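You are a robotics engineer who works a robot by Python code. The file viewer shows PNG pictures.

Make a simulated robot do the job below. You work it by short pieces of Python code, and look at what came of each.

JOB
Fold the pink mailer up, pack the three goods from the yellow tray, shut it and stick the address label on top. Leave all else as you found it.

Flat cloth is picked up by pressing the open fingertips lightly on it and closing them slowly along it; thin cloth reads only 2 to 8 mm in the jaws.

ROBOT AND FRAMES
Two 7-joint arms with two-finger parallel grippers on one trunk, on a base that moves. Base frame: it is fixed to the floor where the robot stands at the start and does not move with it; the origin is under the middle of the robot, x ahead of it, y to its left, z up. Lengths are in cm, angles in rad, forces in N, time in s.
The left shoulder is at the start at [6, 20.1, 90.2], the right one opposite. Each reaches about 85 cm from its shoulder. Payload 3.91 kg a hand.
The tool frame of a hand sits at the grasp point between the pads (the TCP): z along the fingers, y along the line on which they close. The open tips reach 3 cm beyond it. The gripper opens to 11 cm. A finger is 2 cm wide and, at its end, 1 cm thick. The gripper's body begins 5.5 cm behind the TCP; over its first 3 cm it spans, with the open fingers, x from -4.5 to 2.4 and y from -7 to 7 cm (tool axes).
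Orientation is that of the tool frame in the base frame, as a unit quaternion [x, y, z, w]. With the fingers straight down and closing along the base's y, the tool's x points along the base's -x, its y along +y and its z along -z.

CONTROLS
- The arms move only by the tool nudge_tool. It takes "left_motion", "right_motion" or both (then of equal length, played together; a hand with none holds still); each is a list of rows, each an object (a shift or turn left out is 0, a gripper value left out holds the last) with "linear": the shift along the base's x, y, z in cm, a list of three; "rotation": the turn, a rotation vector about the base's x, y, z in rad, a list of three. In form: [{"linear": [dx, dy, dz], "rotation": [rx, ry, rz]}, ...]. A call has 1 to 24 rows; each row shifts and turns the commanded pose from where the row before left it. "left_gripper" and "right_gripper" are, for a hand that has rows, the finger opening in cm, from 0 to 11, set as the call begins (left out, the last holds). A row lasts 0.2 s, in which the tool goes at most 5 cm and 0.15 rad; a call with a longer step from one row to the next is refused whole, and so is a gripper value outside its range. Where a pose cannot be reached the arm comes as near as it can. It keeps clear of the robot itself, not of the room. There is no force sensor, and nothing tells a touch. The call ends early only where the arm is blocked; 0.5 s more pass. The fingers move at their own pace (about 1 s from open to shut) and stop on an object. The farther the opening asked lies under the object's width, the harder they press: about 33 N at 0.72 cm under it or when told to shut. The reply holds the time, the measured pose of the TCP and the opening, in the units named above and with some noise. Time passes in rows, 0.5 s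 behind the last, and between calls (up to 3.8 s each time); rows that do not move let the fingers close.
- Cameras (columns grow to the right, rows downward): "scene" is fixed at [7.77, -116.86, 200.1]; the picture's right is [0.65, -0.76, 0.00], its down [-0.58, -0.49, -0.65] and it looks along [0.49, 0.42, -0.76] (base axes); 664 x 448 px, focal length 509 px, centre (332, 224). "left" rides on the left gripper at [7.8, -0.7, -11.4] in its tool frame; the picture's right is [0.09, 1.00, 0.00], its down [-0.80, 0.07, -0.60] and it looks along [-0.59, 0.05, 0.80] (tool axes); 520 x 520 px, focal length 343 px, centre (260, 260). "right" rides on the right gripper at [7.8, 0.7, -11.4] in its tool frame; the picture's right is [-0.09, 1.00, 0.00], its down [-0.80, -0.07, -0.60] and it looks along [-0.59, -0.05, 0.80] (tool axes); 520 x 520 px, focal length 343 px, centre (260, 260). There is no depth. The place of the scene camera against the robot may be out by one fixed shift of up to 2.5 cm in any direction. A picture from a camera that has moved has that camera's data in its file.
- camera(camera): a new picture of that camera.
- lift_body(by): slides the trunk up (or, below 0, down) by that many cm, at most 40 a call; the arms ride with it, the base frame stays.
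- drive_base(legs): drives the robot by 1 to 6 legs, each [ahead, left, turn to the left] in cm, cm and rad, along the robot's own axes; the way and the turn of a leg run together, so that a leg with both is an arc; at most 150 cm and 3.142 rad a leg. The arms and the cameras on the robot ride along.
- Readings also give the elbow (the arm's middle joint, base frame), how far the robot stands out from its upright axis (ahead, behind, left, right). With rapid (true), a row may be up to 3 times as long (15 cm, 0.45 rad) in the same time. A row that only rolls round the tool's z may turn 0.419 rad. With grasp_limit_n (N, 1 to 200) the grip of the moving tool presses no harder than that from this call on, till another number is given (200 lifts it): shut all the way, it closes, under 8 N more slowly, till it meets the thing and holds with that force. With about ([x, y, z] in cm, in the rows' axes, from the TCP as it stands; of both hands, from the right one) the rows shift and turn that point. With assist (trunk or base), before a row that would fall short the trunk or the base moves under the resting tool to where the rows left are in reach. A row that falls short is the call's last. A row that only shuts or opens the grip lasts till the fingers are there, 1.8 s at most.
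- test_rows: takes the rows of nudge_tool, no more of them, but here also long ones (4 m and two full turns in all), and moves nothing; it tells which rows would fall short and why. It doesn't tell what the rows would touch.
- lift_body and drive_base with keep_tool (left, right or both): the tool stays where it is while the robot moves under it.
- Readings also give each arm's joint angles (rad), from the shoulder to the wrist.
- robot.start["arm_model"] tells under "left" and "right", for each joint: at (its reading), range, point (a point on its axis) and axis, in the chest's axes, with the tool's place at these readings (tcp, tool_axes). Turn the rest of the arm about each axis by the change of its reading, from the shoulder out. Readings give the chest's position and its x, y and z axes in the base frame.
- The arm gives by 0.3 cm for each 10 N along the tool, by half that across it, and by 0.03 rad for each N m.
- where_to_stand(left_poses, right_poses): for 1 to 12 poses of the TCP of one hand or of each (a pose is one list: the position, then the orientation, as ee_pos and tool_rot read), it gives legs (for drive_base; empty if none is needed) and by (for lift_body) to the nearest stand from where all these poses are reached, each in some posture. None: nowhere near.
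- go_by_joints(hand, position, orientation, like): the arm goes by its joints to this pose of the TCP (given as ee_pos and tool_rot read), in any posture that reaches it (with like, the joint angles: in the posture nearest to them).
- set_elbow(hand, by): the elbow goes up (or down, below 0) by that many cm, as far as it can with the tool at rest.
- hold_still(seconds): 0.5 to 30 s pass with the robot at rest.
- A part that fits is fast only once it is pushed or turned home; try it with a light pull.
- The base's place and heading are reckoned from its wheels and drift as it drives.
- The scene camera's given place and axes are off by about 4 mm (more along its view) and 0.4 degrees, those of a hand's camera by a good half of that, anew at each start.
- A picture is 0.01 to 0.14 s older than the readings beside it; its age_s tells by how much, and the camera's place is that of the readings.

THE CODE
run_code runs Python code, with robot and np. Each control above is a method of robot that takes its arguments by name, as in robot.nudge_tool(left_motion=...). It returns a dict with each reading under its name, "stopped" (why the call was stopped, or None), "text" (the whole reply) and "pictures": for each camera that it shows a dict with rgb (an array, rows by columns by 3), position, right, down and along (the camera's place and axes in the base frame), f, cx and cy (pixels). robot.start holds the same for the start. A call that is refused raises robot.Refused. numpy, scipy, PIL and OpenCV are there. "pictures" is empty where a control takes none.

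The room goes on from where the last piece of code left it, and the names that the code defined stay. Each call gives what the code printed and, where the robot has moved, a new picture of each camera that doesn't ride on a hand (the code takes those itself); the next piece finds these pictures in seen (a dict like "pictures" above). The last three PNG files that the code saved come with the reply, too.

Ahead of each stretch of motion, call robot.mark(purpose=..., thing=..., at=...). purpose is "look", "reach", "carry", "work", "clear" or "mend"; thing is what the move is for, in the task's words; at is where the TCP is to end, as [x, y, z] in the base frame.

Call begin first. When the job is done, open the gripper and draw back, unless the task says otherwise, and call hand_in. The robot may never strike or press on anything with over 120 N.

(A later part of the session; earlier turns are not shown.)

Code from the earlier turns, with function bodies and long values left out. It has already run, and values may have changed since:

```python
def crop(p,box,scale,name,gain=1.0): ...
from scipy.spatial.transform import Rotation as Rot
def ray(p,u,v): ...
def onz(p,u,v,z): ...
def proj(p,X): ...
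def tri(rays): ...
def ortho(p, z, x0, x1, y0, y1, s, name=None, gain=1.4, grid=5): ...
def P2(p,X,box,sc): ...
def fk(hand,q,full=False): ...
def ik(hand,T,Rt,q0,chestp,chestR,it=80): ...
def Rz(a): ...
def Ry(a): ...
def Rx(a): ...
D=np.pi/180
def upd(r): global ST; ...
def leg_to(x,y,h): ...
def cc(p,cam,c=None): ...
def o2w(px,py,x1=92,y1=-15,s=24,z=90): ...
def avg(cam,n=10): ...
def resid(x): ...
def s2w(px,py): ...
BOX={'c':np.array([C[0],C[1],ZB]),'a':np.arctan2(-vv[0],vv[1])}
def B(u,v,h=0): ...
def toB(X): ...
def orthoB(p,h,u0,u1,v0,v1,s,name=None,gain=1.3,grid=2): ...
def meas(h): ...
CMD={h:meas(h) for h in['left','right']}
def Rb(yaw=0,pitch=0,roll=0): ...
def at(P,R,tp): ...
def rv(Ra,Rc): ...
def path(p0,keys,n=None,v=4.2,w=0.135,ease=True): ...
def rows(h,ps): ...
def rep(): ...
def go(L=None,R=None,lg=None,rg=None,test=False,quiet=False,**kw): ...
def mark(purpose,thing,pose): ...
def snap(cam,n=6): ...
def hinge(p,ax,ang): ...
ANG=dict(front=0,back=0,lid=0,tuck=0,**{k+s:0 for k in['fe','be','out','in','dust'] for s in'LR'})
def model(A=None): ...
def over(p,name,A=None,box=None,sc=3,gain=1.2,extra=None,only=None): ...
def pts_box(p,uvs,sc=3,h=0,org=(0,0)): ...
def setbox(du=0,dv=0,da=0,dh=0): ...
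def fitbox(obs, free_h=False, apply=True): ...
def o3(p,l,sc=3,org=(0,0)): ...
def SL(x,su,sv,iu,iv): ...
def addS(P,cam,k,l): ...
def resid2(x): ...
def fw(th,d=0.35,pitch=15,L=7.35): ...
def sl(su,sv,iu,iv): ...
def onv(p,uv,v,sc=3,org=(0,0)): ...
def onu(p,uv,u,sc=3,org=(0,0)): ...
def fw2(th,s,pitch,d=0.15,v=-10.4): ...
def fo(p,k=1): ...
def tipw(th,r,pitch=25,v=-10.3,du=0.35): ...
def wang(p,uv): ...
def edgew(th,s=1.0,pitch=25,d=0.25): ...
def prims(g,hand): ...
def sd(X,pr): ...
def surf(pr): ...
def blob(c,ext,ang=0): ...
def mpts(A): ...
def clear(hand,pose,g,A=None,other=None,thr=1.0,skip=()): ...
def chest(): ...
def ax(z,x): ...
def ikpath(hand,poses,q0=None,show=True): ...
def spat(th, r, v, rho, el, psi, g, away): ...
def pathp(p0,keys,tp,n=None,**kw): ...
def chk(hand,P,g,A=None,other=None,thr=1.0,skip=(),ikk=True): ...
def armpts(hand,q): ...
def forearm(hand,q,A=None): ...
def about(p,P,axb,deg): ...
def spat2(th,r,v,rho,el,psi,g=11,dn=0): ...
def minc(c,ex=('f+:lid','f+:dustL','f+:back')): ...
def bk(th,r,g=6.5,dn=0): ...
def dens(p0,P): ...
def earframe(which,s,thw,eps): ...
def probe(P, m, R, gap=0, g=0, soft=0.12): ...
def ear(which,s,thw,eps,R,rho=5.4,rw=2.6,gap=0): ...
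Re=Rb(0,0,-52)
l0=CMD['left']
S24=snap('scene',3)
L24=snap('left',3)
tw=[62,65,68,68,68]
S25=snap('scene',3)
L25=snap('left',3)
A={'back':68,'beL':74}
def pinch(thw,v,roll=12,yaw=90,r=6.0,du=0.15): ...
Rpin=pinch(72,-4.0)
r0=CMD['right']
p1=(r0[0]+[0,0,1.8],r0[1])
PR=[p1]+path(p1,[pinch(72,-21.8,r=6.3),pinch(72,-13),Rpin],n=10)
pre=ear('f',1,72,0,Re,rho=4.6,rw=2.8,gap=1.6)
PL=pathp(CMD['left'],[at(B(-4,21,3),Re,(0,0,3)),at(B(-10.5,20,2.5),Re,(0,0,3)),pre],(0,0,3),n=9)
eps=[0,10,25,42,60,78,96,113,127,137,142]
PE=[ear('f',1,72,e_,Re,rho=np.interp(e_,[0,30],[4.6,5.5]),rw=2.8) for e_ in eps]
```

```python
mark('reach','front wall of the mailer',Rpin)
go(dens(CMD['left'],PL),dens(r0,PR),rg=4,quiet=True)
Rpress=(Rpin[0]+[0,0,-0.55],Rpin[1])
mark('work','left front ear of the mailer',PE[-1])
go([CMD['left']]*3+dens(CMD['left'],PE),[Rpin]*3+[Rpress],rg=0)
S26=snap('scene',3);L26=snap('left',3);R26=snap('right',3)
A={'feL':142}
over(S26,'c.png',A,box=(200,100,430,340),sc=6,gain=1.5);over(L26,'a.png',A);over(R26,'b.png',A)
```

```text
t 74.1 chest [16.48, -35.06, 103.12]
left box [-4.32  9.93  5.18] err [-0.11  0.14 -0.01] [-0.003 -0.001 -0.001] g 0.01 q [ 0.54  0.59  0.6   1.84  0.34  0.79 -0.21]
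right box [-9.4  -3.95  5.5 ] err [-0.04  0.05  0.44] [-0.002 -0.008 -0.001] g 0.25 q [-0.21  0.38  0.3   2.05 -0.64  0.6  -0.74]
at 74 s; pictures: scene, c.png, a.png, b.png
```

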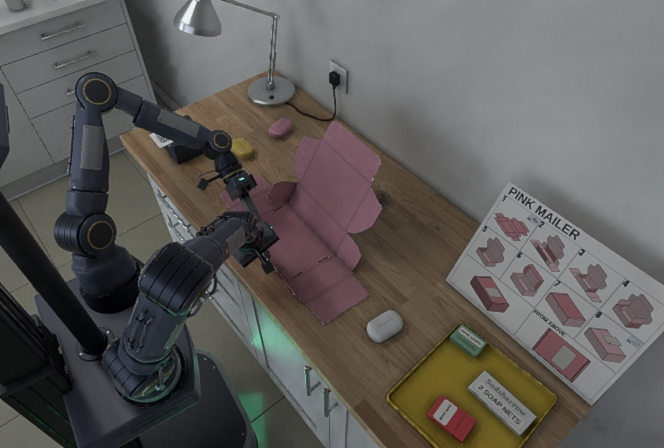

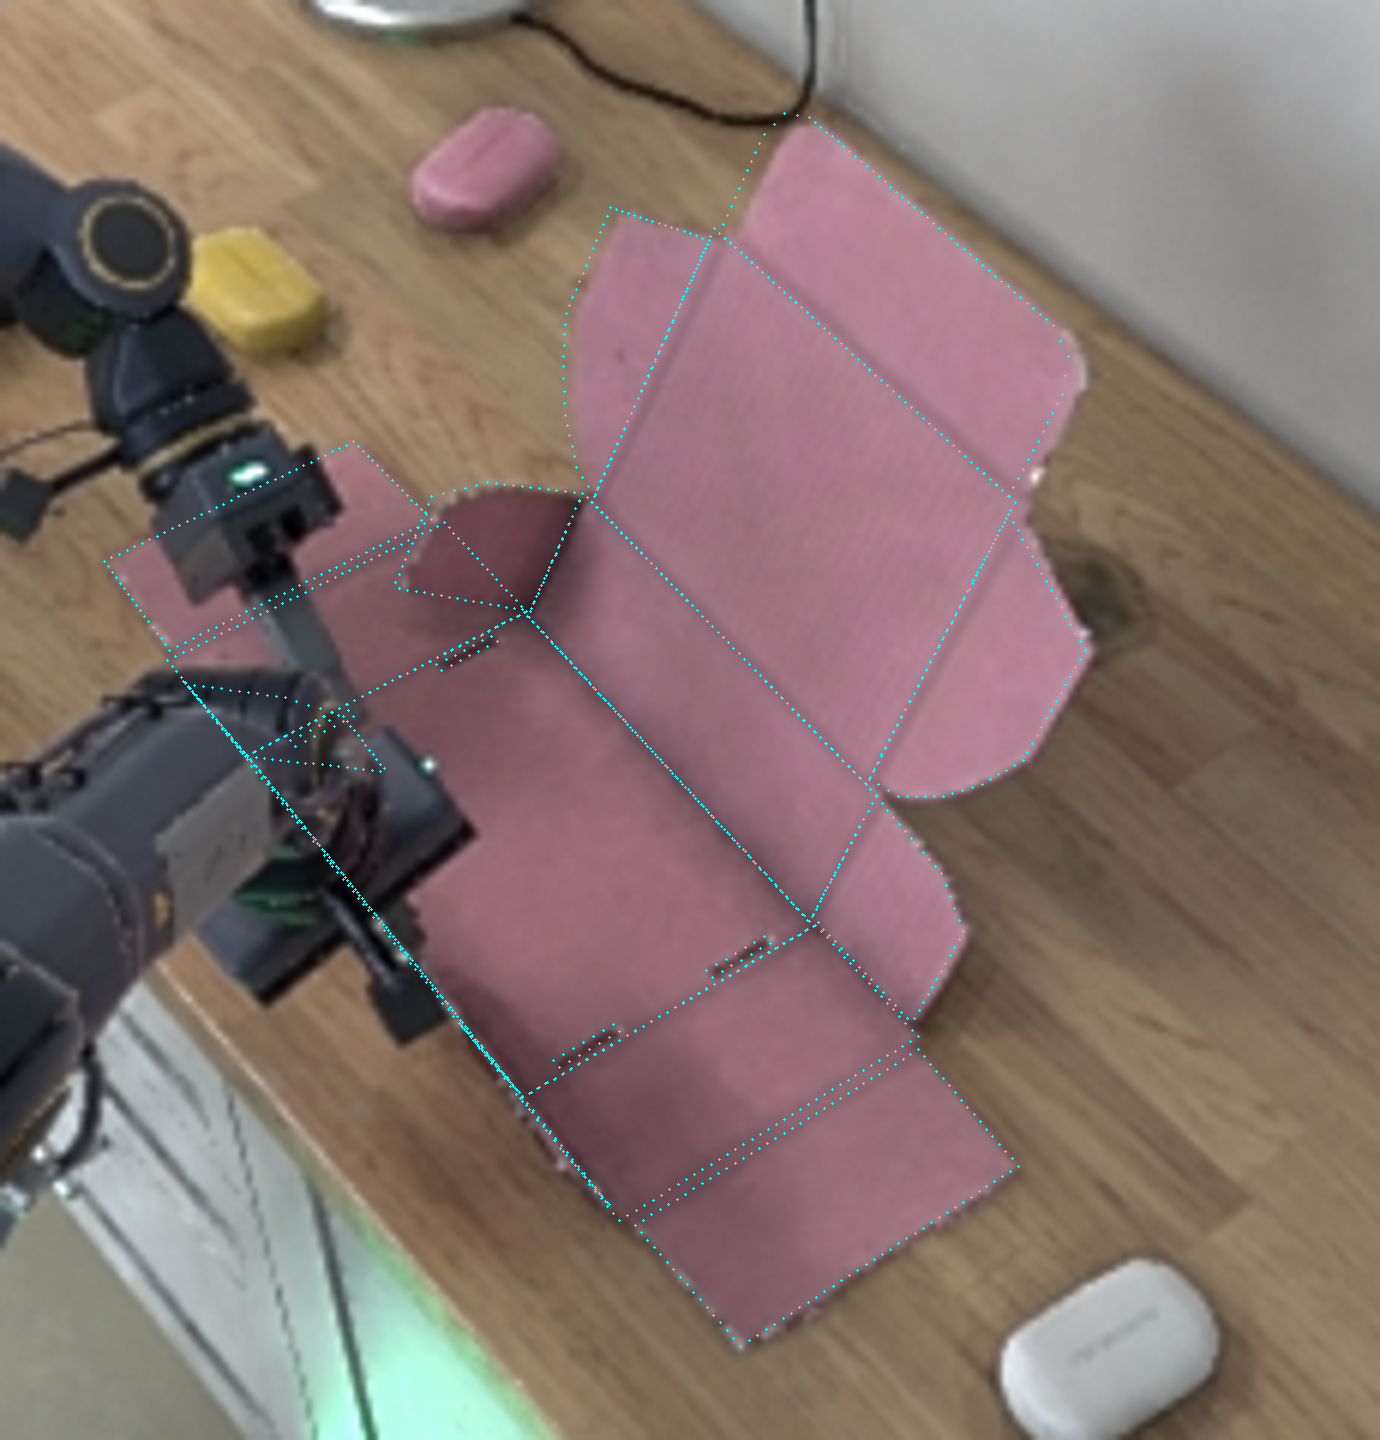

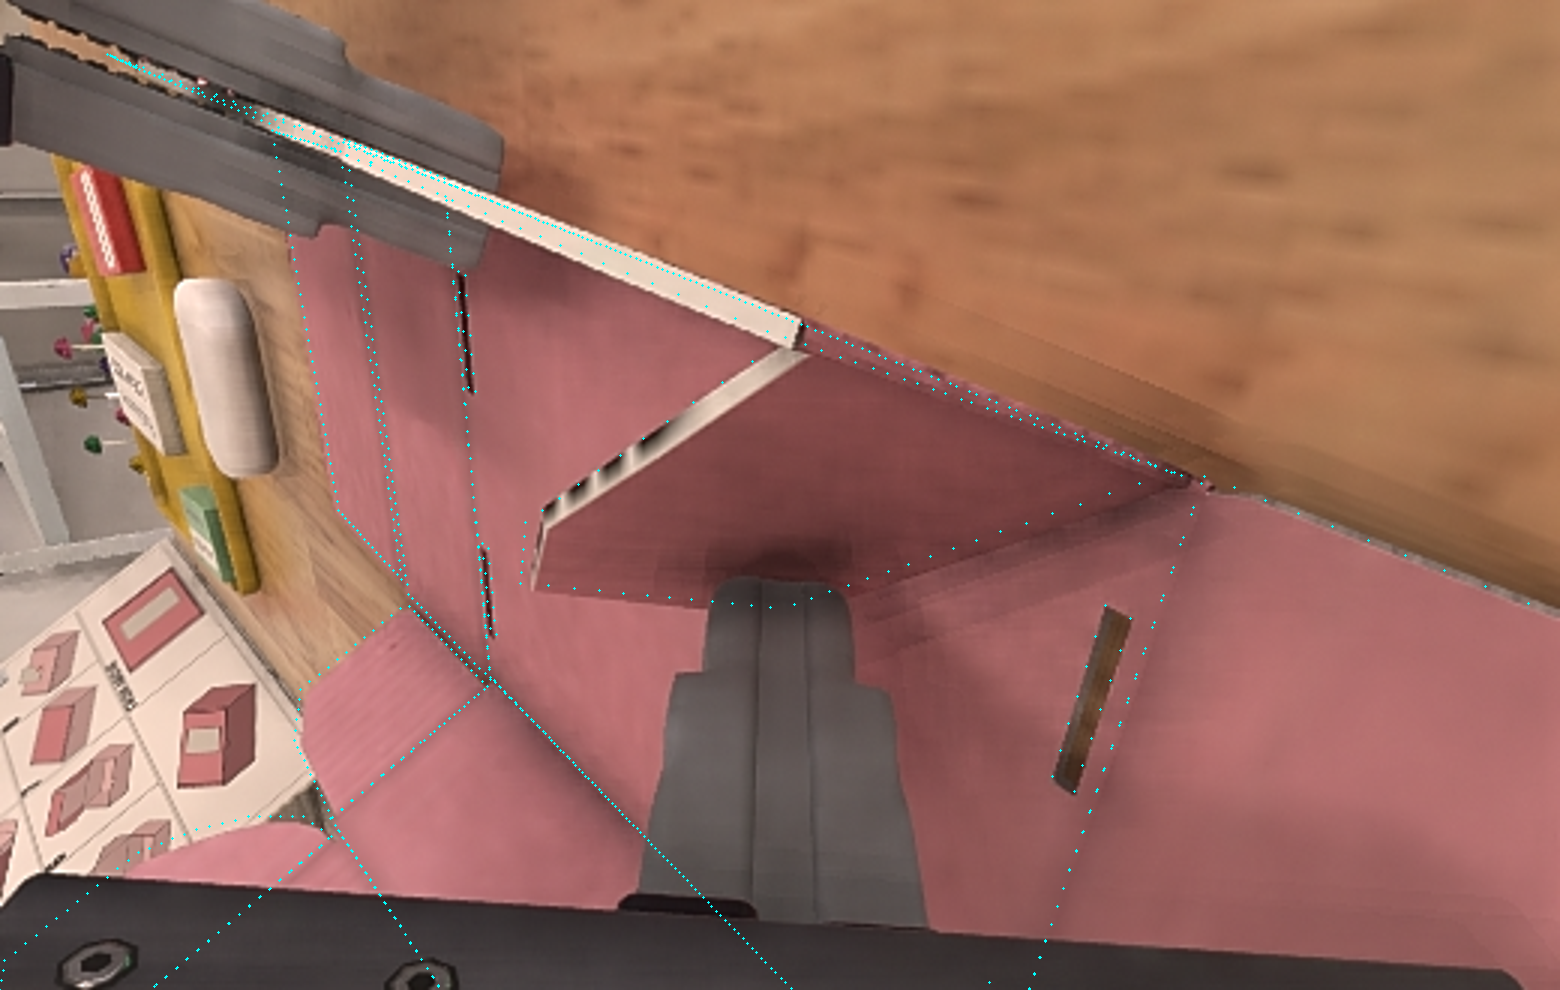

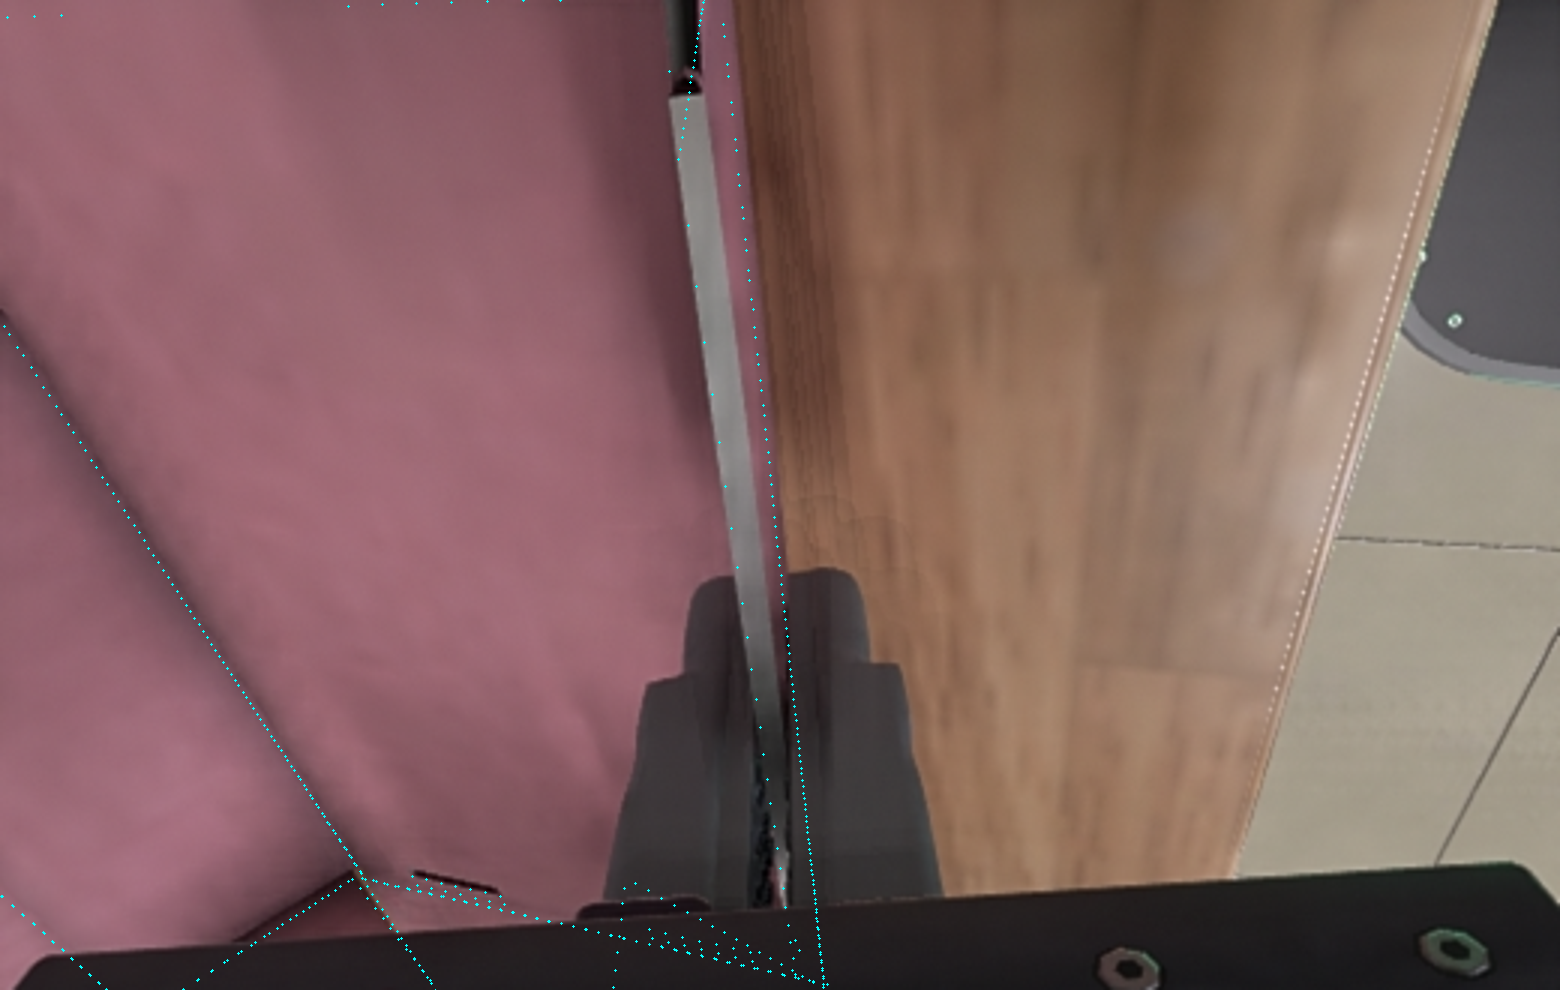

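```python
ANG['feL']=72;ANG['back']=59
US=-2.0
def Rside(s,beta): return Rb(0,0,-s*(90-beta))
PL=[ear('f',1,72,e_,Re,rho=5.5,rw=2.8) for e_ in(132,112,92,72,56)]
Lw=at(B(US,29.0,1.5),Rside(1,34),(0,0,3))
PL+=pathp(PL[-1],[at(B(-3,21,2.5),Rside(1,36),(0,0,3)),Lw],(0,0,3),n=4)
piv=B(0,-26.9,-.2)
PR=[Rpress]*7+[Rpin]*2+[about(Rpin,piv,(1,0,0),a) for a in(1.5,3.7,5.8,7)]
chk('left',PL[4:],0);q=ikpath('left',PL)[-1][0];print(forearm('left',q))
mark('reach','left side panel of the mailer',Lw)
go(dens(CMD['left'],PL),PR)
S27=snap('scene',3);L27=snap('left',3)
ex=[about((B(u,v,0),np.eye(3)),piv,(1,0,0),7)[0] for u,v in[(-7.1,26.85),(7.1,26.85),(0,26.85),(7.35,19.75),(-7.35,19.75)]]
over(S27,'c.png',box=(200,100,430,340),sc=6,gain=1.5,extra=ex);over(L27,'a.png',extra=ex)
```

```text
4 0.0 [ 0.91  0.68  0.53  1.46  0.27  1.32 -0.49] {'body:printer': 0.6, 'flange:printer': -0.5, 'f+:table': 0.9}
(array([-28.6,  47. ,  30.8]), array([-2. , 48.5, 14.6]), {'ysoap': 14.5, 'psoap': 24.4, 'wsoap': 82.6, 'printer': 7.1})
t 77.8 chest [16.47, -35.24, 103.18]
left box [-2.07 31.45  3.31] err [-0.07 -0.03  0.13] [-0.003  0.001  0.001] g 0.01 q [ 0.92  0.68  0.54  1.46  0.27  1.32 -0.49]
right box [-9.52 -4.83  8.24] err [-0.16  0.05 -0.11] [-0.    -0.     0.005] g 0.25 q [-0.03  0.3   0.42  2.04 -0.4   0.6  -0.98]
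at 78 s; pictures: scene, c.png, a.png
```

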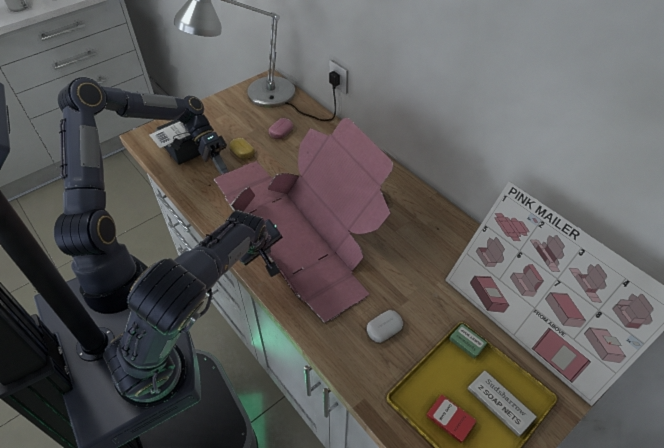

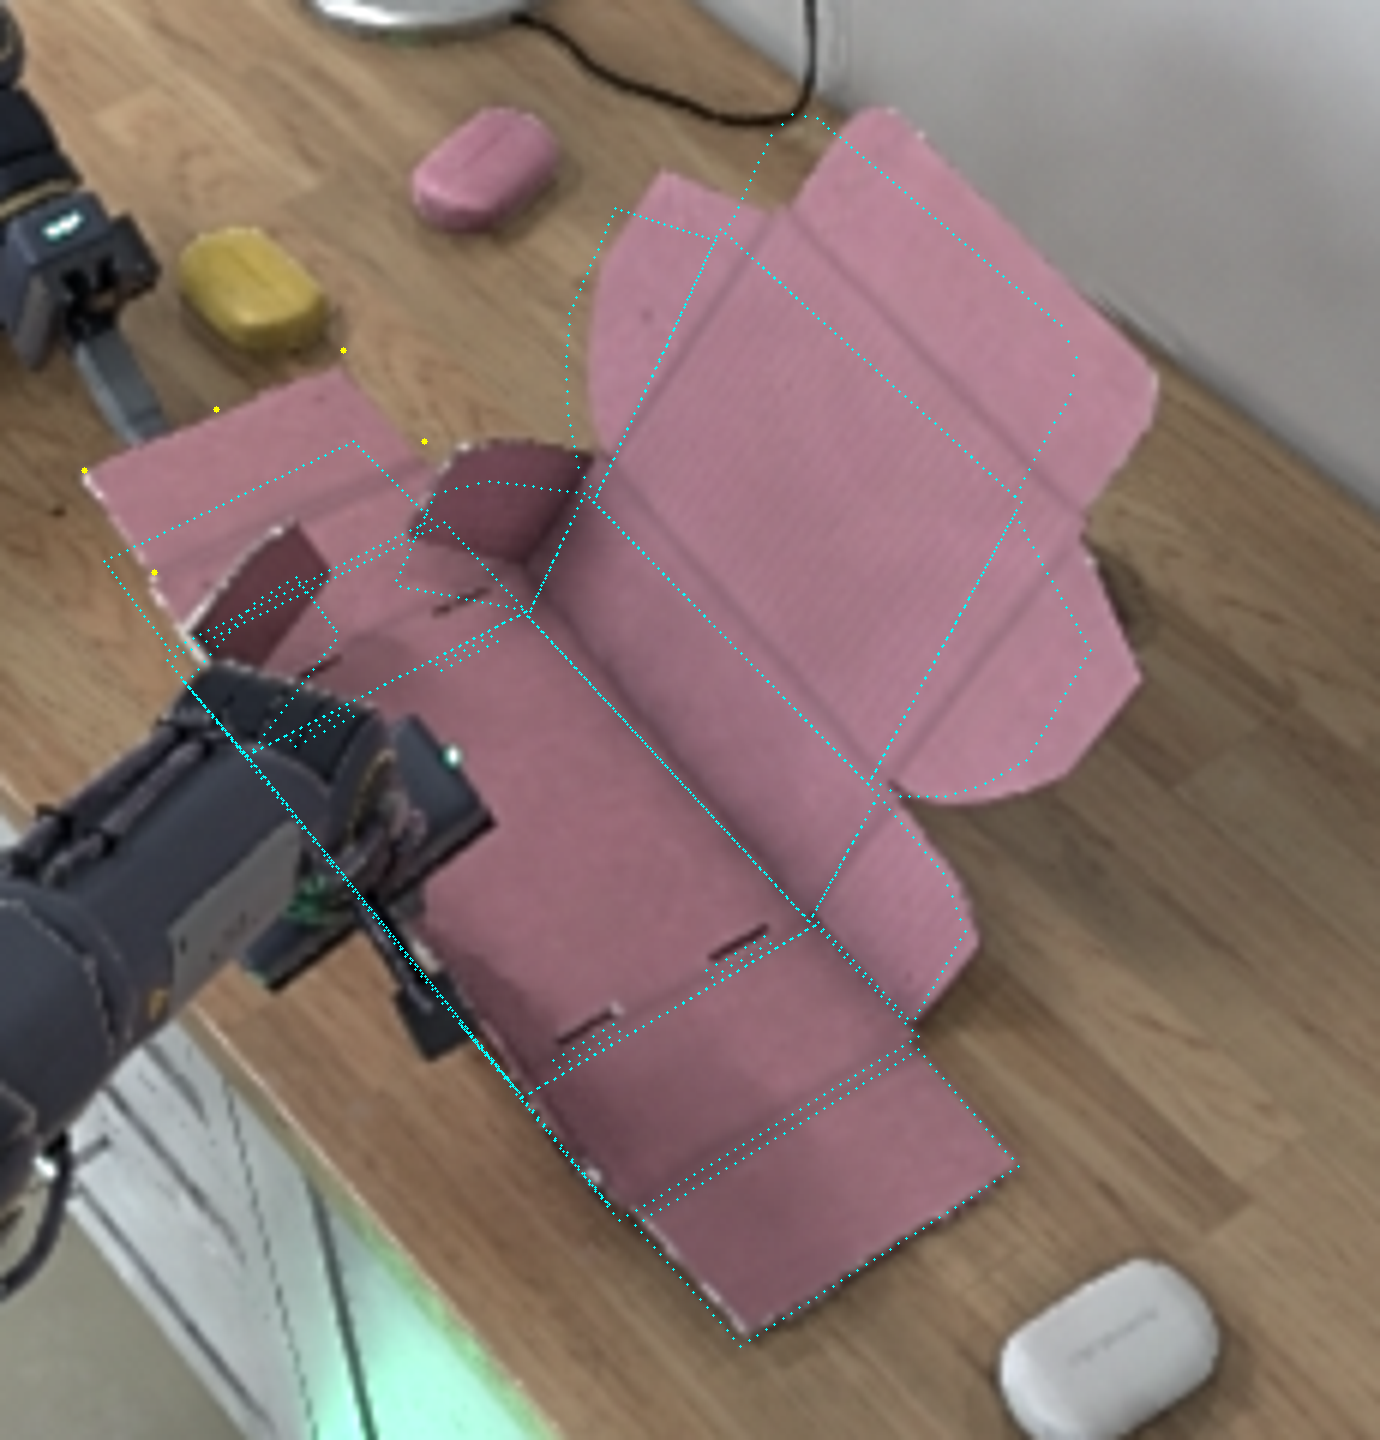

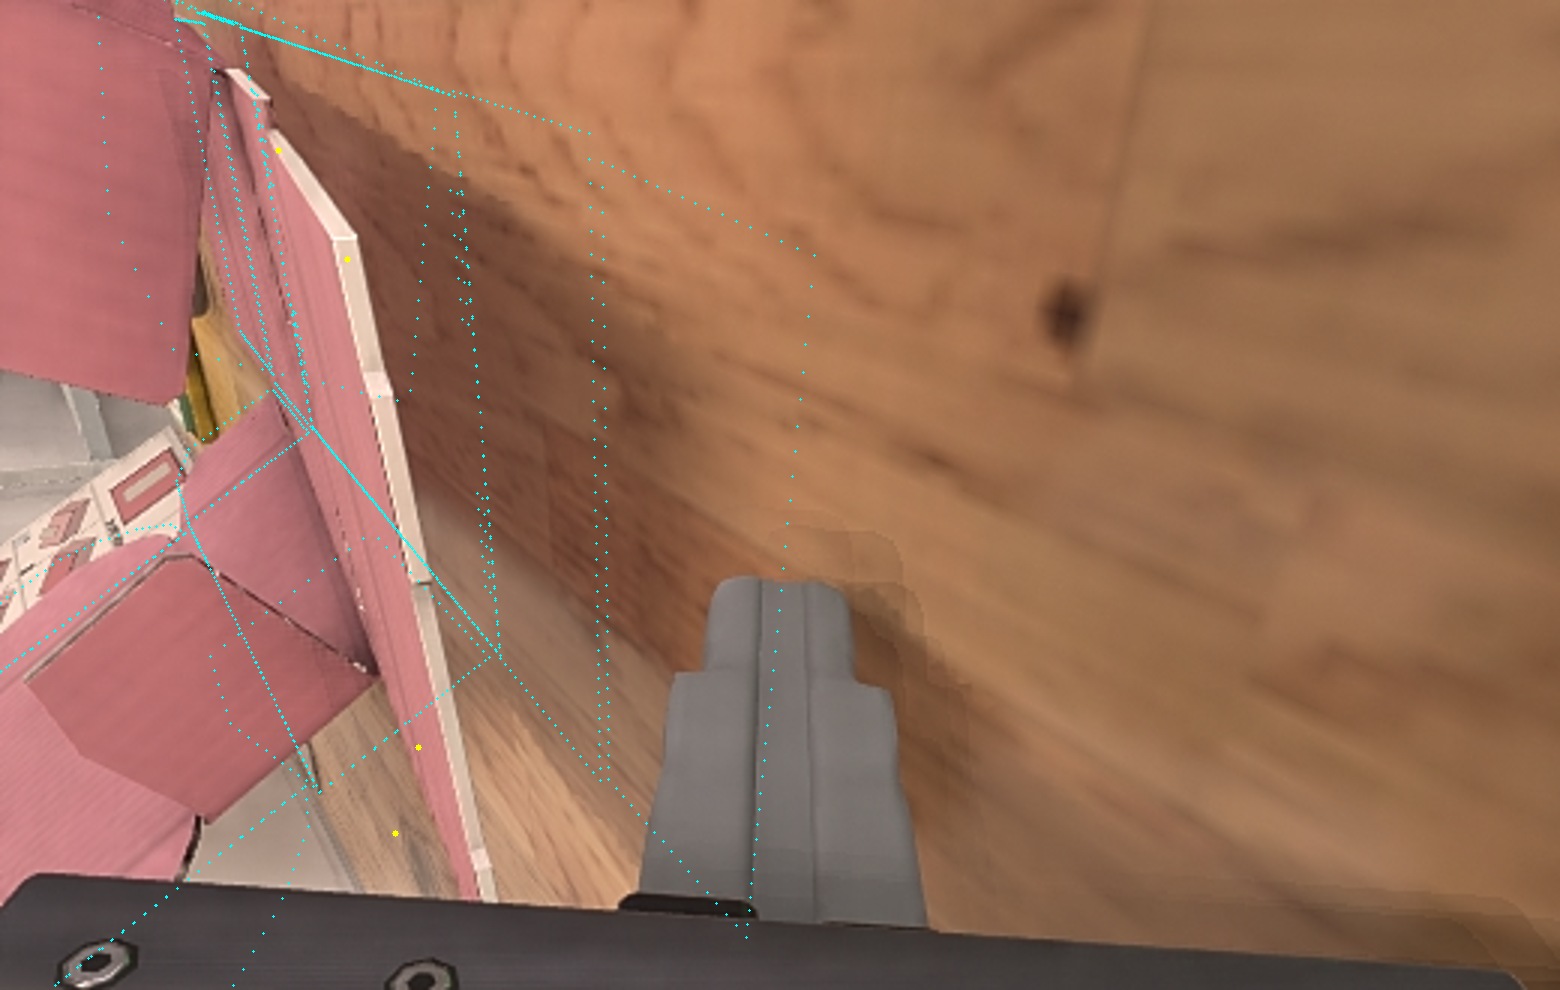

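```python
import inspect
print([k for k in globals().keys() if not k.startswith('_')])
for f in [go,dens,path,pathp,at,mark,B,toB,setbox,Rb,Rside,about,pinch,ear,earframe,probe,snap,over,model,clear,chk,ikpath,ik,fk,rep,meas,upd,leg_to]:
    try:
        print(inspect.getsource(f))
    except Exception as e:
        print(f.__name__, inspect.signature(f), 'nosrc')
print(BOX, ANG)
rep()
```

```text
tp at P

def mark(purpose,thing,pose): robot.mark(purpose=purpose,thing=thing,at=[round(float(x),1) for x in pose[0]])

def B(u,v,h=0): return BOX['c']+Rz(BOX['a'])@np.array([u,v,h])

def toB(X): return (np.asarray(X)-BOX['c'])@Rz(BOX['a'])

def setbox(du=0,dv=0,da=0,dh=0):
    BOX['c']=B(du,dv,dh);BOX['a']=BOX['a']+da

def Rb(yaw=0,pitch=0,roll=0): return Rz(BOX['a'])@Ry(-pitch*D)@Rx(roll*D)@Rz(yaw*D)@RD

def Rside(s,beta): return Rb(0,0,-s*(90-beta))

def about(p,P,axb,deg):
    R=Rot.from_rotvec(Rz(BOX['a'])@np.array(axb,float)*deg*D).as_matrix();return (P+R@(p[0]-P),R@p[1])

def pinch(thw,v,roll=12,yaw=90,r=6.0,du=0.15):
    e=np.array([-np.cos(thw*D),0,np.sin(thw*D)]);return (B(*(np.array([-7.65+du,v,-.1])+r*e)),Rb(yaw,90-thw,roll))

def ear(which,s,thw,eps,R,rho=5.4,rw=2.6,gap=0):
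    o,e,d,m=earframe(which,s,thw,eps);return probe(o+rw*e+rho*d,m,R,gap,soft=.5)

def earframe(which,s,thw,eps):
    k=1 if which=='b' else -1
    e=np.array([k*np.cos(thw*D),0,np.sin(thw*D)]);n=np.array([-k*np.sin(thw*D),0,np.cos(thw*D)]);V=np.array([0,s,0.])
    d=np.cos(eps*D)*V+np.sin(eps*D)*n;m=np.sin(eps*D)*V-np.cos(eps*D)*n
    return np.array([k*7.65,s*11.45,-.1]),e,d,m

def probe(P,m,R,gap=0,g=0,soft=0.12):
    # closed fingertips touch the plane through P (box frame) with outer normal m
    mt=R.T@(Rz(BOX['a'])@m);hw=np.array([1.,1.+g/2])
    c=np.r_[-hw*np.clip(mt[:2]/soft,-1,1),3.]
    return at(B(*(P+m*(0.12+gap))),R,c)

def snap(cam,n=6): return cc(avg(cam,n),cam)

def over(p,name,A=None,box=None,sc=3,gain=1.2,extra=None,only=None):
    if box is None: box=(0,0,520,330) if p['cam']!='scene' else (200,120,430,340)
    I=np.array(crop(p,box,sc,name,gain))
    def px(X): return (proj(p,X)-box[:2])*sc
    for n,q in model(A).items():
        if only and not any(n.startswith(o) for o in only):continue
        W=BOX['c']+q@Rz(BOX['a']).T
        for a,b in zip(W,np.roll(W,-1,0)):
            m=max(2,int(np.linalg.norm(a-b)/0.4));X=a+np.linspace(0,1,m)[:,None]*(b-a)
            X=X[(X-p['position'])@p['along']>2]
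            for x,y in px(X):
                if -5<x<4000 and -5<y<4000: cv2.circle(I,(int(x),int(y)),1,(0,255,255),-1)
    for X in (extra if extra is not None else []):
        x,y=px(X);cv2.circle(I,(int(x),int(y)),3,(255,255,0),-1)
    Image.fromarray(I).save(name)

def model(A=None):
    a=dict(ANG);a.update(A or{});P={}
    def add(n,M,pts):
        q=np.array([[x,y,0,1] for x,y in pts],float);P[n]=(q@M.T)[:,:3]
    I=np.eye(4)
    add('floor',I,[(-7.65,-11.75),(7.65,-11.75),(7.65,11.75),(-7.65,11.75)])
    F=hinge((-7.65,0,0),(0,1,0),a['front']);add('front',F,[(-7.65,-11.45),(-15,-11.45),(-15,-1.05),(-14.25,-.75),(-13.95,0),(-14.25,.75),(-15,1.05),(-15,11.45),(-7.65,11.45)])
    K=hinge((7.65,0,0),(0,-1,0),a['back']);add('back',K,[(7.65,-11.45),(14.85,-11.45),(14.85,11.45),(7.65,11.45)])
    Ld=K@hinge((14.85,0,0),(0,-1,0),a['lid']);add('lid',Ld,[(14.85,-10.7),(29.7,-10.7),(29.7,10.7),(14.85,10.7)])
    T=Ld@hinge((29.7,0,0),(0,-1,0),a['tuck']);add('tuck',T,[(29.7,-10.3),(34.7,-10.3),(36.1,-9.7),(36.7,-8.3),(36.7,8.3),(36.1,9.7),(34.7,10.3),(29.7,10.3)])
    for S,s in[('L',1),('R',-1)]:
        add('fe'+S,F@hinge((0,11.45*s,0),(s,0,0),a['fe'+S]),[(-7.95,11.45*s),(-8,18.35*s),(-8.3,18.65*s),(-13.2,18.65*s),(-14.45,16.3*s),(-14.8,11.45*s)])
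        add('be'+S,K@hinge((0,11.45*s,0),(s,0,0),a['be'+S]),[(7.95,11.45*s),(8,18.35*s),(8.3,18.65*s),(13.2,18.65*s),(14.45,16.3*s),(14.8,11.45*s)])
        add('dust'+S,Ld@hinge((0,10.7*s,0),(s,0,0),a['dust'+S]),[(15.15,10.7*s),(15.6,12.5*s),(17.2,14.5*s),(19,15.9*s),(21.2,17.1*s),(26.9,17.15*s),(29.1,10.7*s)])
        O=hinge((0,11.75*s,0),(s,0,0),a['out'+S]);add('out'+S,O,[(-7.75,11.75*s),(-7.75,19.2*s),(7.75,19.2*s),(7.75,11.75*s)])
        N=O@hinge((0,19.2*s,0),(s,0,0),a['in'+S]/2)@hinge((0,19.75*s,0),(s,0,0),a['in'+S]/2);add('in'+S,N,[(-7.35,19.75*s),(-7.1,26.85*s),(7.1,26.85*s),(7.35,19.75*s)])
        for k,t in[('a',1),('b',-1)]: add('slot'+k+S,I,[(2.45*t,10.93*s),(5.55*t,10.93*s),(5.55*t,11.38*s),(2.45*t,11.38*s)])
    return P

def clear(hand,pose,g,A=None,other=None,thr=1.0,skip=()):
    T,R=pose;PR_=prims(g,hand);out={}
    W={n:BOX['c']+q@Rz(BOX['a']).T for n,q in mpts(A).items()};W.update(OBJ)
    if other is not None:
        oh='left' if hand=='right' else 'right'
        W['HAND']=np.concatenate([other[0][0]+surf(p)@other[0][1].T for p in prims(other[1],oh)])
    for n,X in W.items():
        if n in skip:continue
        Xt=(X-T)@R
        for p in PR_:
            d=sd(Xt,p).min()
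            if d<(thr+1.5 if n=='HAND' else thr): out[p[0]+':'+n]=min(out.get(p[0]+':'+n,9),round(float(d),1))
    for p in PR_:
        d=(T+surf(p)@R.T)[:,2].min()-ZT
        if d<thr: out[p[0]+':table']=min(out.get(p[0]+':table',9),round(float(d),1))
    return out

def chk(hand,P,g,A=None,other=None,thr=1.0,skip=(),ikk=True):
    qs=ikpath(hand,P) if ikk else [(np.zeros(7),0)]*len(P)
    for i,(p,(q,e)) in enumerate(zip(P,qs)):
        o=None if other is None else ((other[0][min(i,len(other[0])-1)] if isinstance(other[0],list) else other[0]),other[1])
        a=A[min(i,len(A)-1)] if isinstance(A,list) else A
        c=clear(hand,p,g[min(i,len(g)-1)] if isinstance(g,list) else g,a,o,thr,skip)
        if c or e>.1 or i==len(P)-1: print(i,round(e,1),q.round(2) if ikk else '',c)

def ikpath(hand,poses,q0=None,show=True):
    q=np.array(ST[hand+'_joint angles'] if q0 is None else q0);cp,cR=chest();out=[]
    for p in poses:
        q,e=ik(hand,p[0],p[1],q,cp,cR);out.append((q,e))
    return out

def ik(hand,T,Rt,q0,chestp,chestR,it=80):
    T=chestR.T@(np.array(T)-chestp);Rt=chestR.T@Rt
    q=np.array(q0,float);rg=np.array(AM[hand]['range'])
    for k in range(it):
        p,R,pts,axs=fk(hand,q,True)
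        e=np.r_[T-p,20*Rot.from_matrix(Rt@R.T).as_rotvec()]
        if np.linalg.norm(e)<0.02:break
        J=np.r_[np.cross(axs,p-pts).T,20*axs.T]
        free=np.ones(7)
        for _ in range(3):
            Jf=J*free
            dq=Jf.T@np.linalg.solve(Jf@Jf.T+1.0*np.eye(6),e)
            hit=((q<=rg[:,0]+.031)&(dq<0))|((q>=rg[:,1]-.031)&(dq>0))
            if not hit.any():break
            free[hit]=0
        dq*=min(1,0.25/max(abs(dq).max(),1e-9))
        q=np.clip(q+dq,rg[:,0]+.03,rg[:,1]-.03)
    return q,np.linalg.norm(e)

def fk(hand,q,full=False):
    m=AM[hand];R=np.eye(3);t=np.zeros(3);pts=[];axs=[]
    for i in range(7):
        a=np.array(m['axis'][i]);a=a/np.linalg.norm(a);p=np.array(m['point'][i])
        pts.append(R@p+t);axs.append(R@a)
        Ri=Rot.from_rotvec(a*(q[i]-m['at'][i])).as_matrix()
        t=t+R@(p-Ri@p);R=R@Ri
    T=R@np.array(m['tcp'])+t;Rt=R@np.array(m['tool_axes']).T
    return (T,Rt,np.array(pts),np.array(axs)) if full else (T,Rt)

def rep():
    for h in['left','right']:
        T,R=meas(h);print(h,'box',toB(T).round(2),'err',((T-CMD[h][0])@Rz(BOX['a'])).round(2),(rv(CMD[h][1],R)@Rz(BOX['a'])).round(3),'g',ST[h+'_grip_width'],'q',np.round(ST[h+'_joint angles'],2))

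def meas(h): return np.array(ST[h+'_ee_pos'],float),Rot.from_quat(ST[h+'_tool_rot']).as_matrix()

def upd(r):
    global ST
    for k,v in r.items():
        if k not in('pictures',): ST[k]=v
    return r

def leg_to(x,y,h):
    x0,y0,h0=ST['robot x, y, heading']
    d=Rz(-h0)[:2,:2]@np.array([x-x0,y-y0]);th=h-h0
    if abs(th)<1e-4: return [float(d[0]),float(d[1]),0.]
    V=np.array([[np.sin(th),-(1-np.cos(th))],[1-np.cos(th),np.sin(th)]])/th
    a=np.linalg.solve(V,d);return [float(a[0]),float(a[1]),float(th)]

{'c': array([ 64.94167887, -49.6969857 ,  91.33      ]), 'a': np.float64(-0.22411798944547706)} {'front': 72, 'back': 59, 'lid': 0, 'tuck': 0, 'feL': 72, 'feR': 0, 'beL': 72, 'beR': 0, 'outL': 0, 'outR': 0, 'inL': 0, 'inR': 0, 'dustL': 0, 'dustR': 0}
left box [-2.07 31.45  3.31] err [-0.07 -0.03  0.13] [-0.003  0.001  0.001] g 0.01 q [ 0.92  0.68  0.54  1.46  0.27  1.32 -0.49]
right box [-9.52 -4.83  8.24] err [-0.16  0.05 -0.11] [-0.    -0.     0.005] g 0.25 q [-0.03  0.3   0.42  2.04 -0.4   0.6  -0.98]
at 78 s; pictures: none, as the robot has not moved
```

```python
S=snap('scene');Lp=snap('left');Rp=snap('right')
crop(S,(150,80,470,360),4,'s.png',1.4)
crop(Lp,(0,0,520,520),2,'l.png',1.2)
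crop(Rp,(0,0,520,520),2,'r.png',1.2)
```

```text
at 78 s; pictures: s.png, l.png, r.png
```

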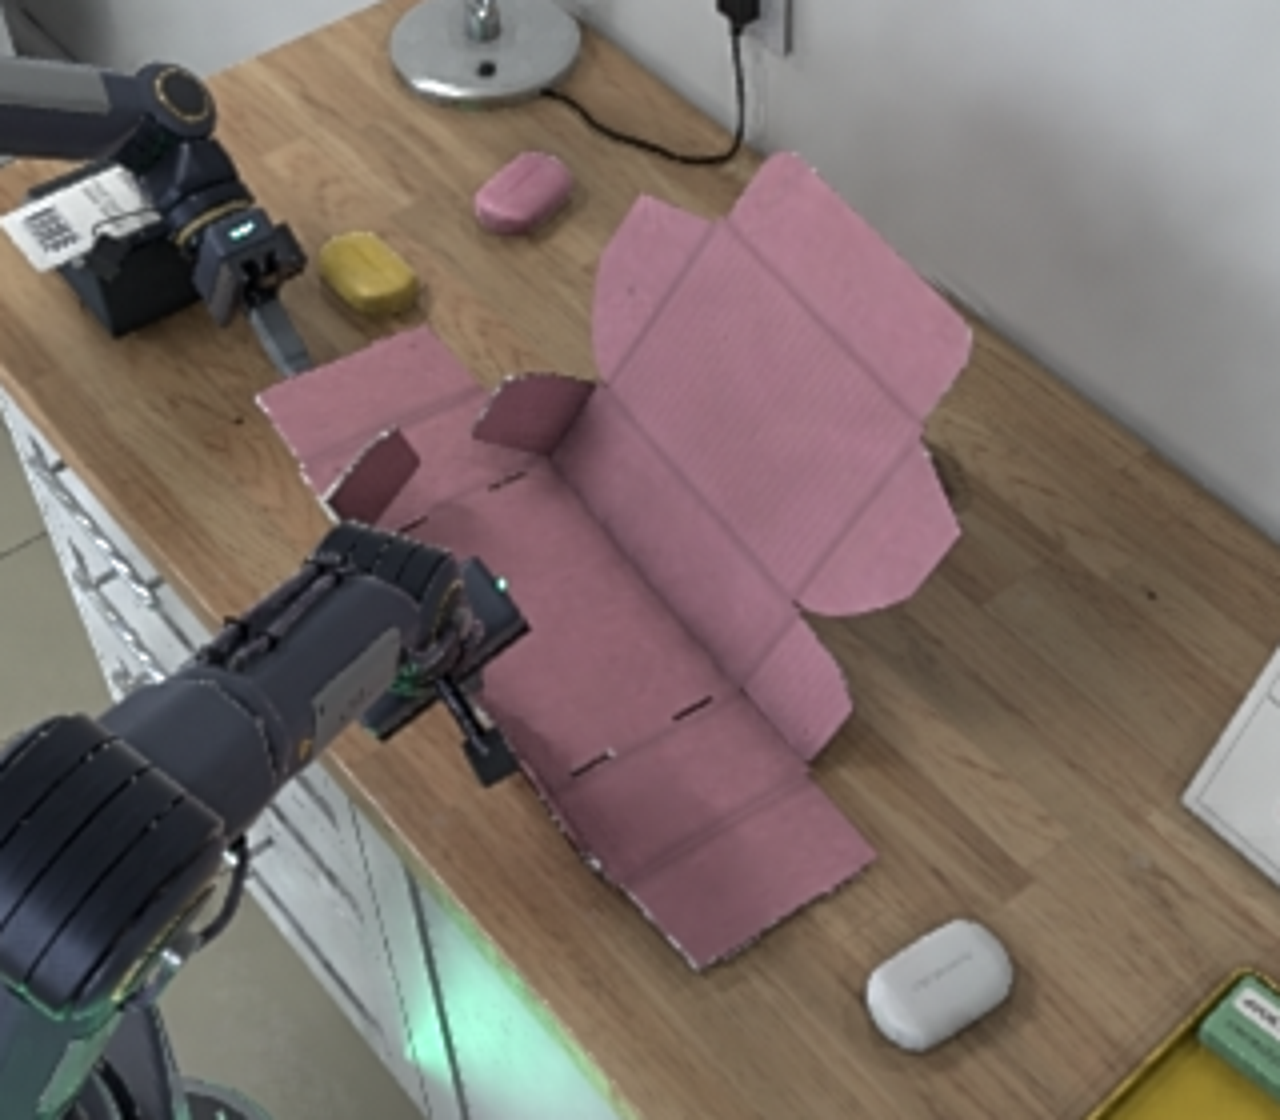

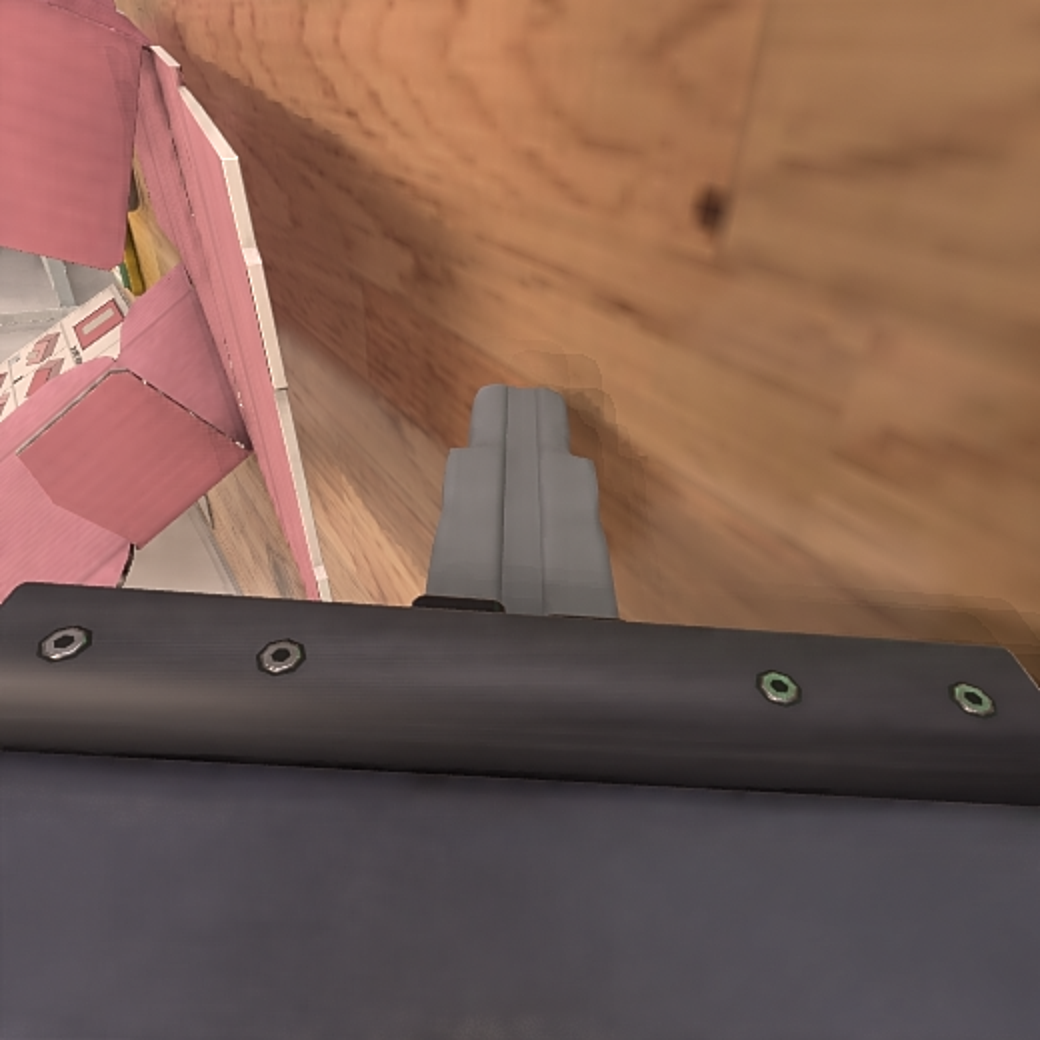

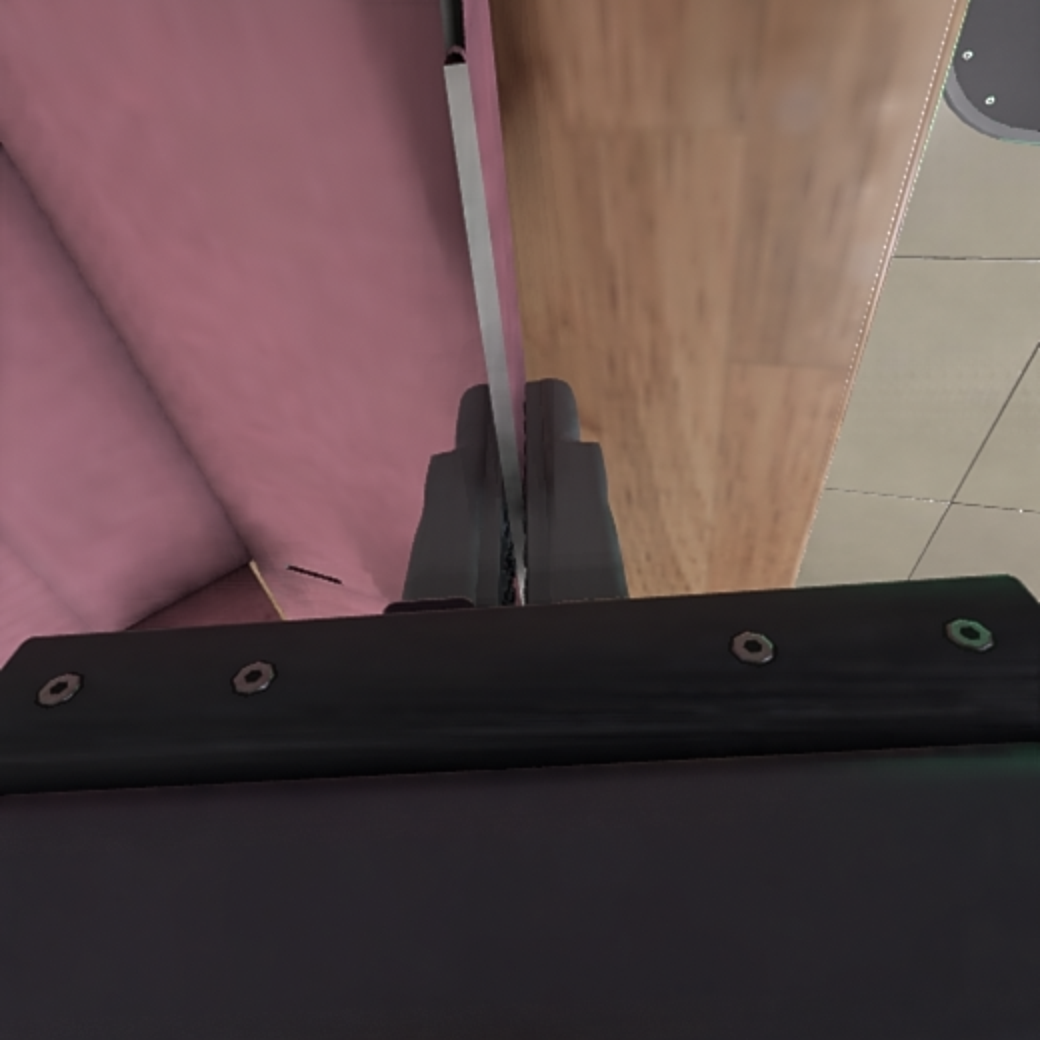

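```python
def Sp(s,v,h,beta,tp,u): return at(B(u,s*v,h),Rside(s,beta),(tp[0],s*tp[1],tp[2]))
def arc(gam,r,off=0.12): return 11.75+r*np.cos(gam*D)+off*np.sin(gam*D), -0.1+r*np.sin(gam*D)-off*np.cos(gam*D)
k1=Sp(1,23.2,1.5,34,(0,0,3),US)
k2=Sp(1,*arc(31,12),34,(0,-1,3),US)
L=path(CMD['left'],[k1],n=3)+path(k1,[k2],n=4)
R=[CMD['right']]*2+[about(Rpin,piv,(1,0,0),a) for a in(5.2,2.8,0.8)]+[((Rpin[0]+Rpress[0])/2,Rpin[1]),Rpress]
for p in L: print(toB(p[0]+p[1]@[0,0,3]).round(1))
chk('left',L,0,skip=('inL','outL'))
mark('work','left side wall of the mailer',L[-1])
go(L,R)
S=snap('scene');Lp=snap('left');Rp=snap('right')
over(S,'s.png',{'outL':35},box=(200,100,430,340),sc=5,gain=1.5)
over(Lp,'l.png',{'outL':35},box=(0,0,520,330),sc=2)
over(Rp,'r.png',{'outL':35},box=(0,0,520,330),sc=2)
```

```text
[-2.  27.1  1.5]
[-2.  25.1  1.5]
[-2.  23.2  1.5]
[-2.  23.1  2.3]
[-2.  22.9  3.5]
[-2.  22.7  4.6]
[-2.  22.7  5.1]
0 0.0 [ 0.9   0.67  0.55  1.5   0.27  1.27 -0.47] {'flange:printer': 0.8, 'f+:table': 0.9}
1 0.0 [ 0.87  0.66  0.56  1.54  0.28  1.22 -0.46] {'f+:table': 0.9}
2 0.0 [ 0.85  0.66  0.56  1.58  0.29  1.17 -0.44] {'f+:table': 0.9}
6 0.0 [ 0.83  0.59  0.59  1.58  0.32  1.22 -0.39] {}
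t 79.7 chest [16.44, -35.14, 103.21]
left box [-2.18 25.3   6.83] err [-0.18  0.15  0.  ] [-0.003  0.001  0.001] g 0.01 q [ 0.83  0.58  0.58  1.58  0.33  1.22 -0.4 ]
right box [-9.67 -3.84  5.45] err [-0.32  0.16  0.39] [-0.001 -0.005  0.004] g 0.25 q [-0.21  0.38  0.3   2.05 -0.63  0.6  -0.74]
at 80 s; pictures: scene, s.png, l.png, r.png
```

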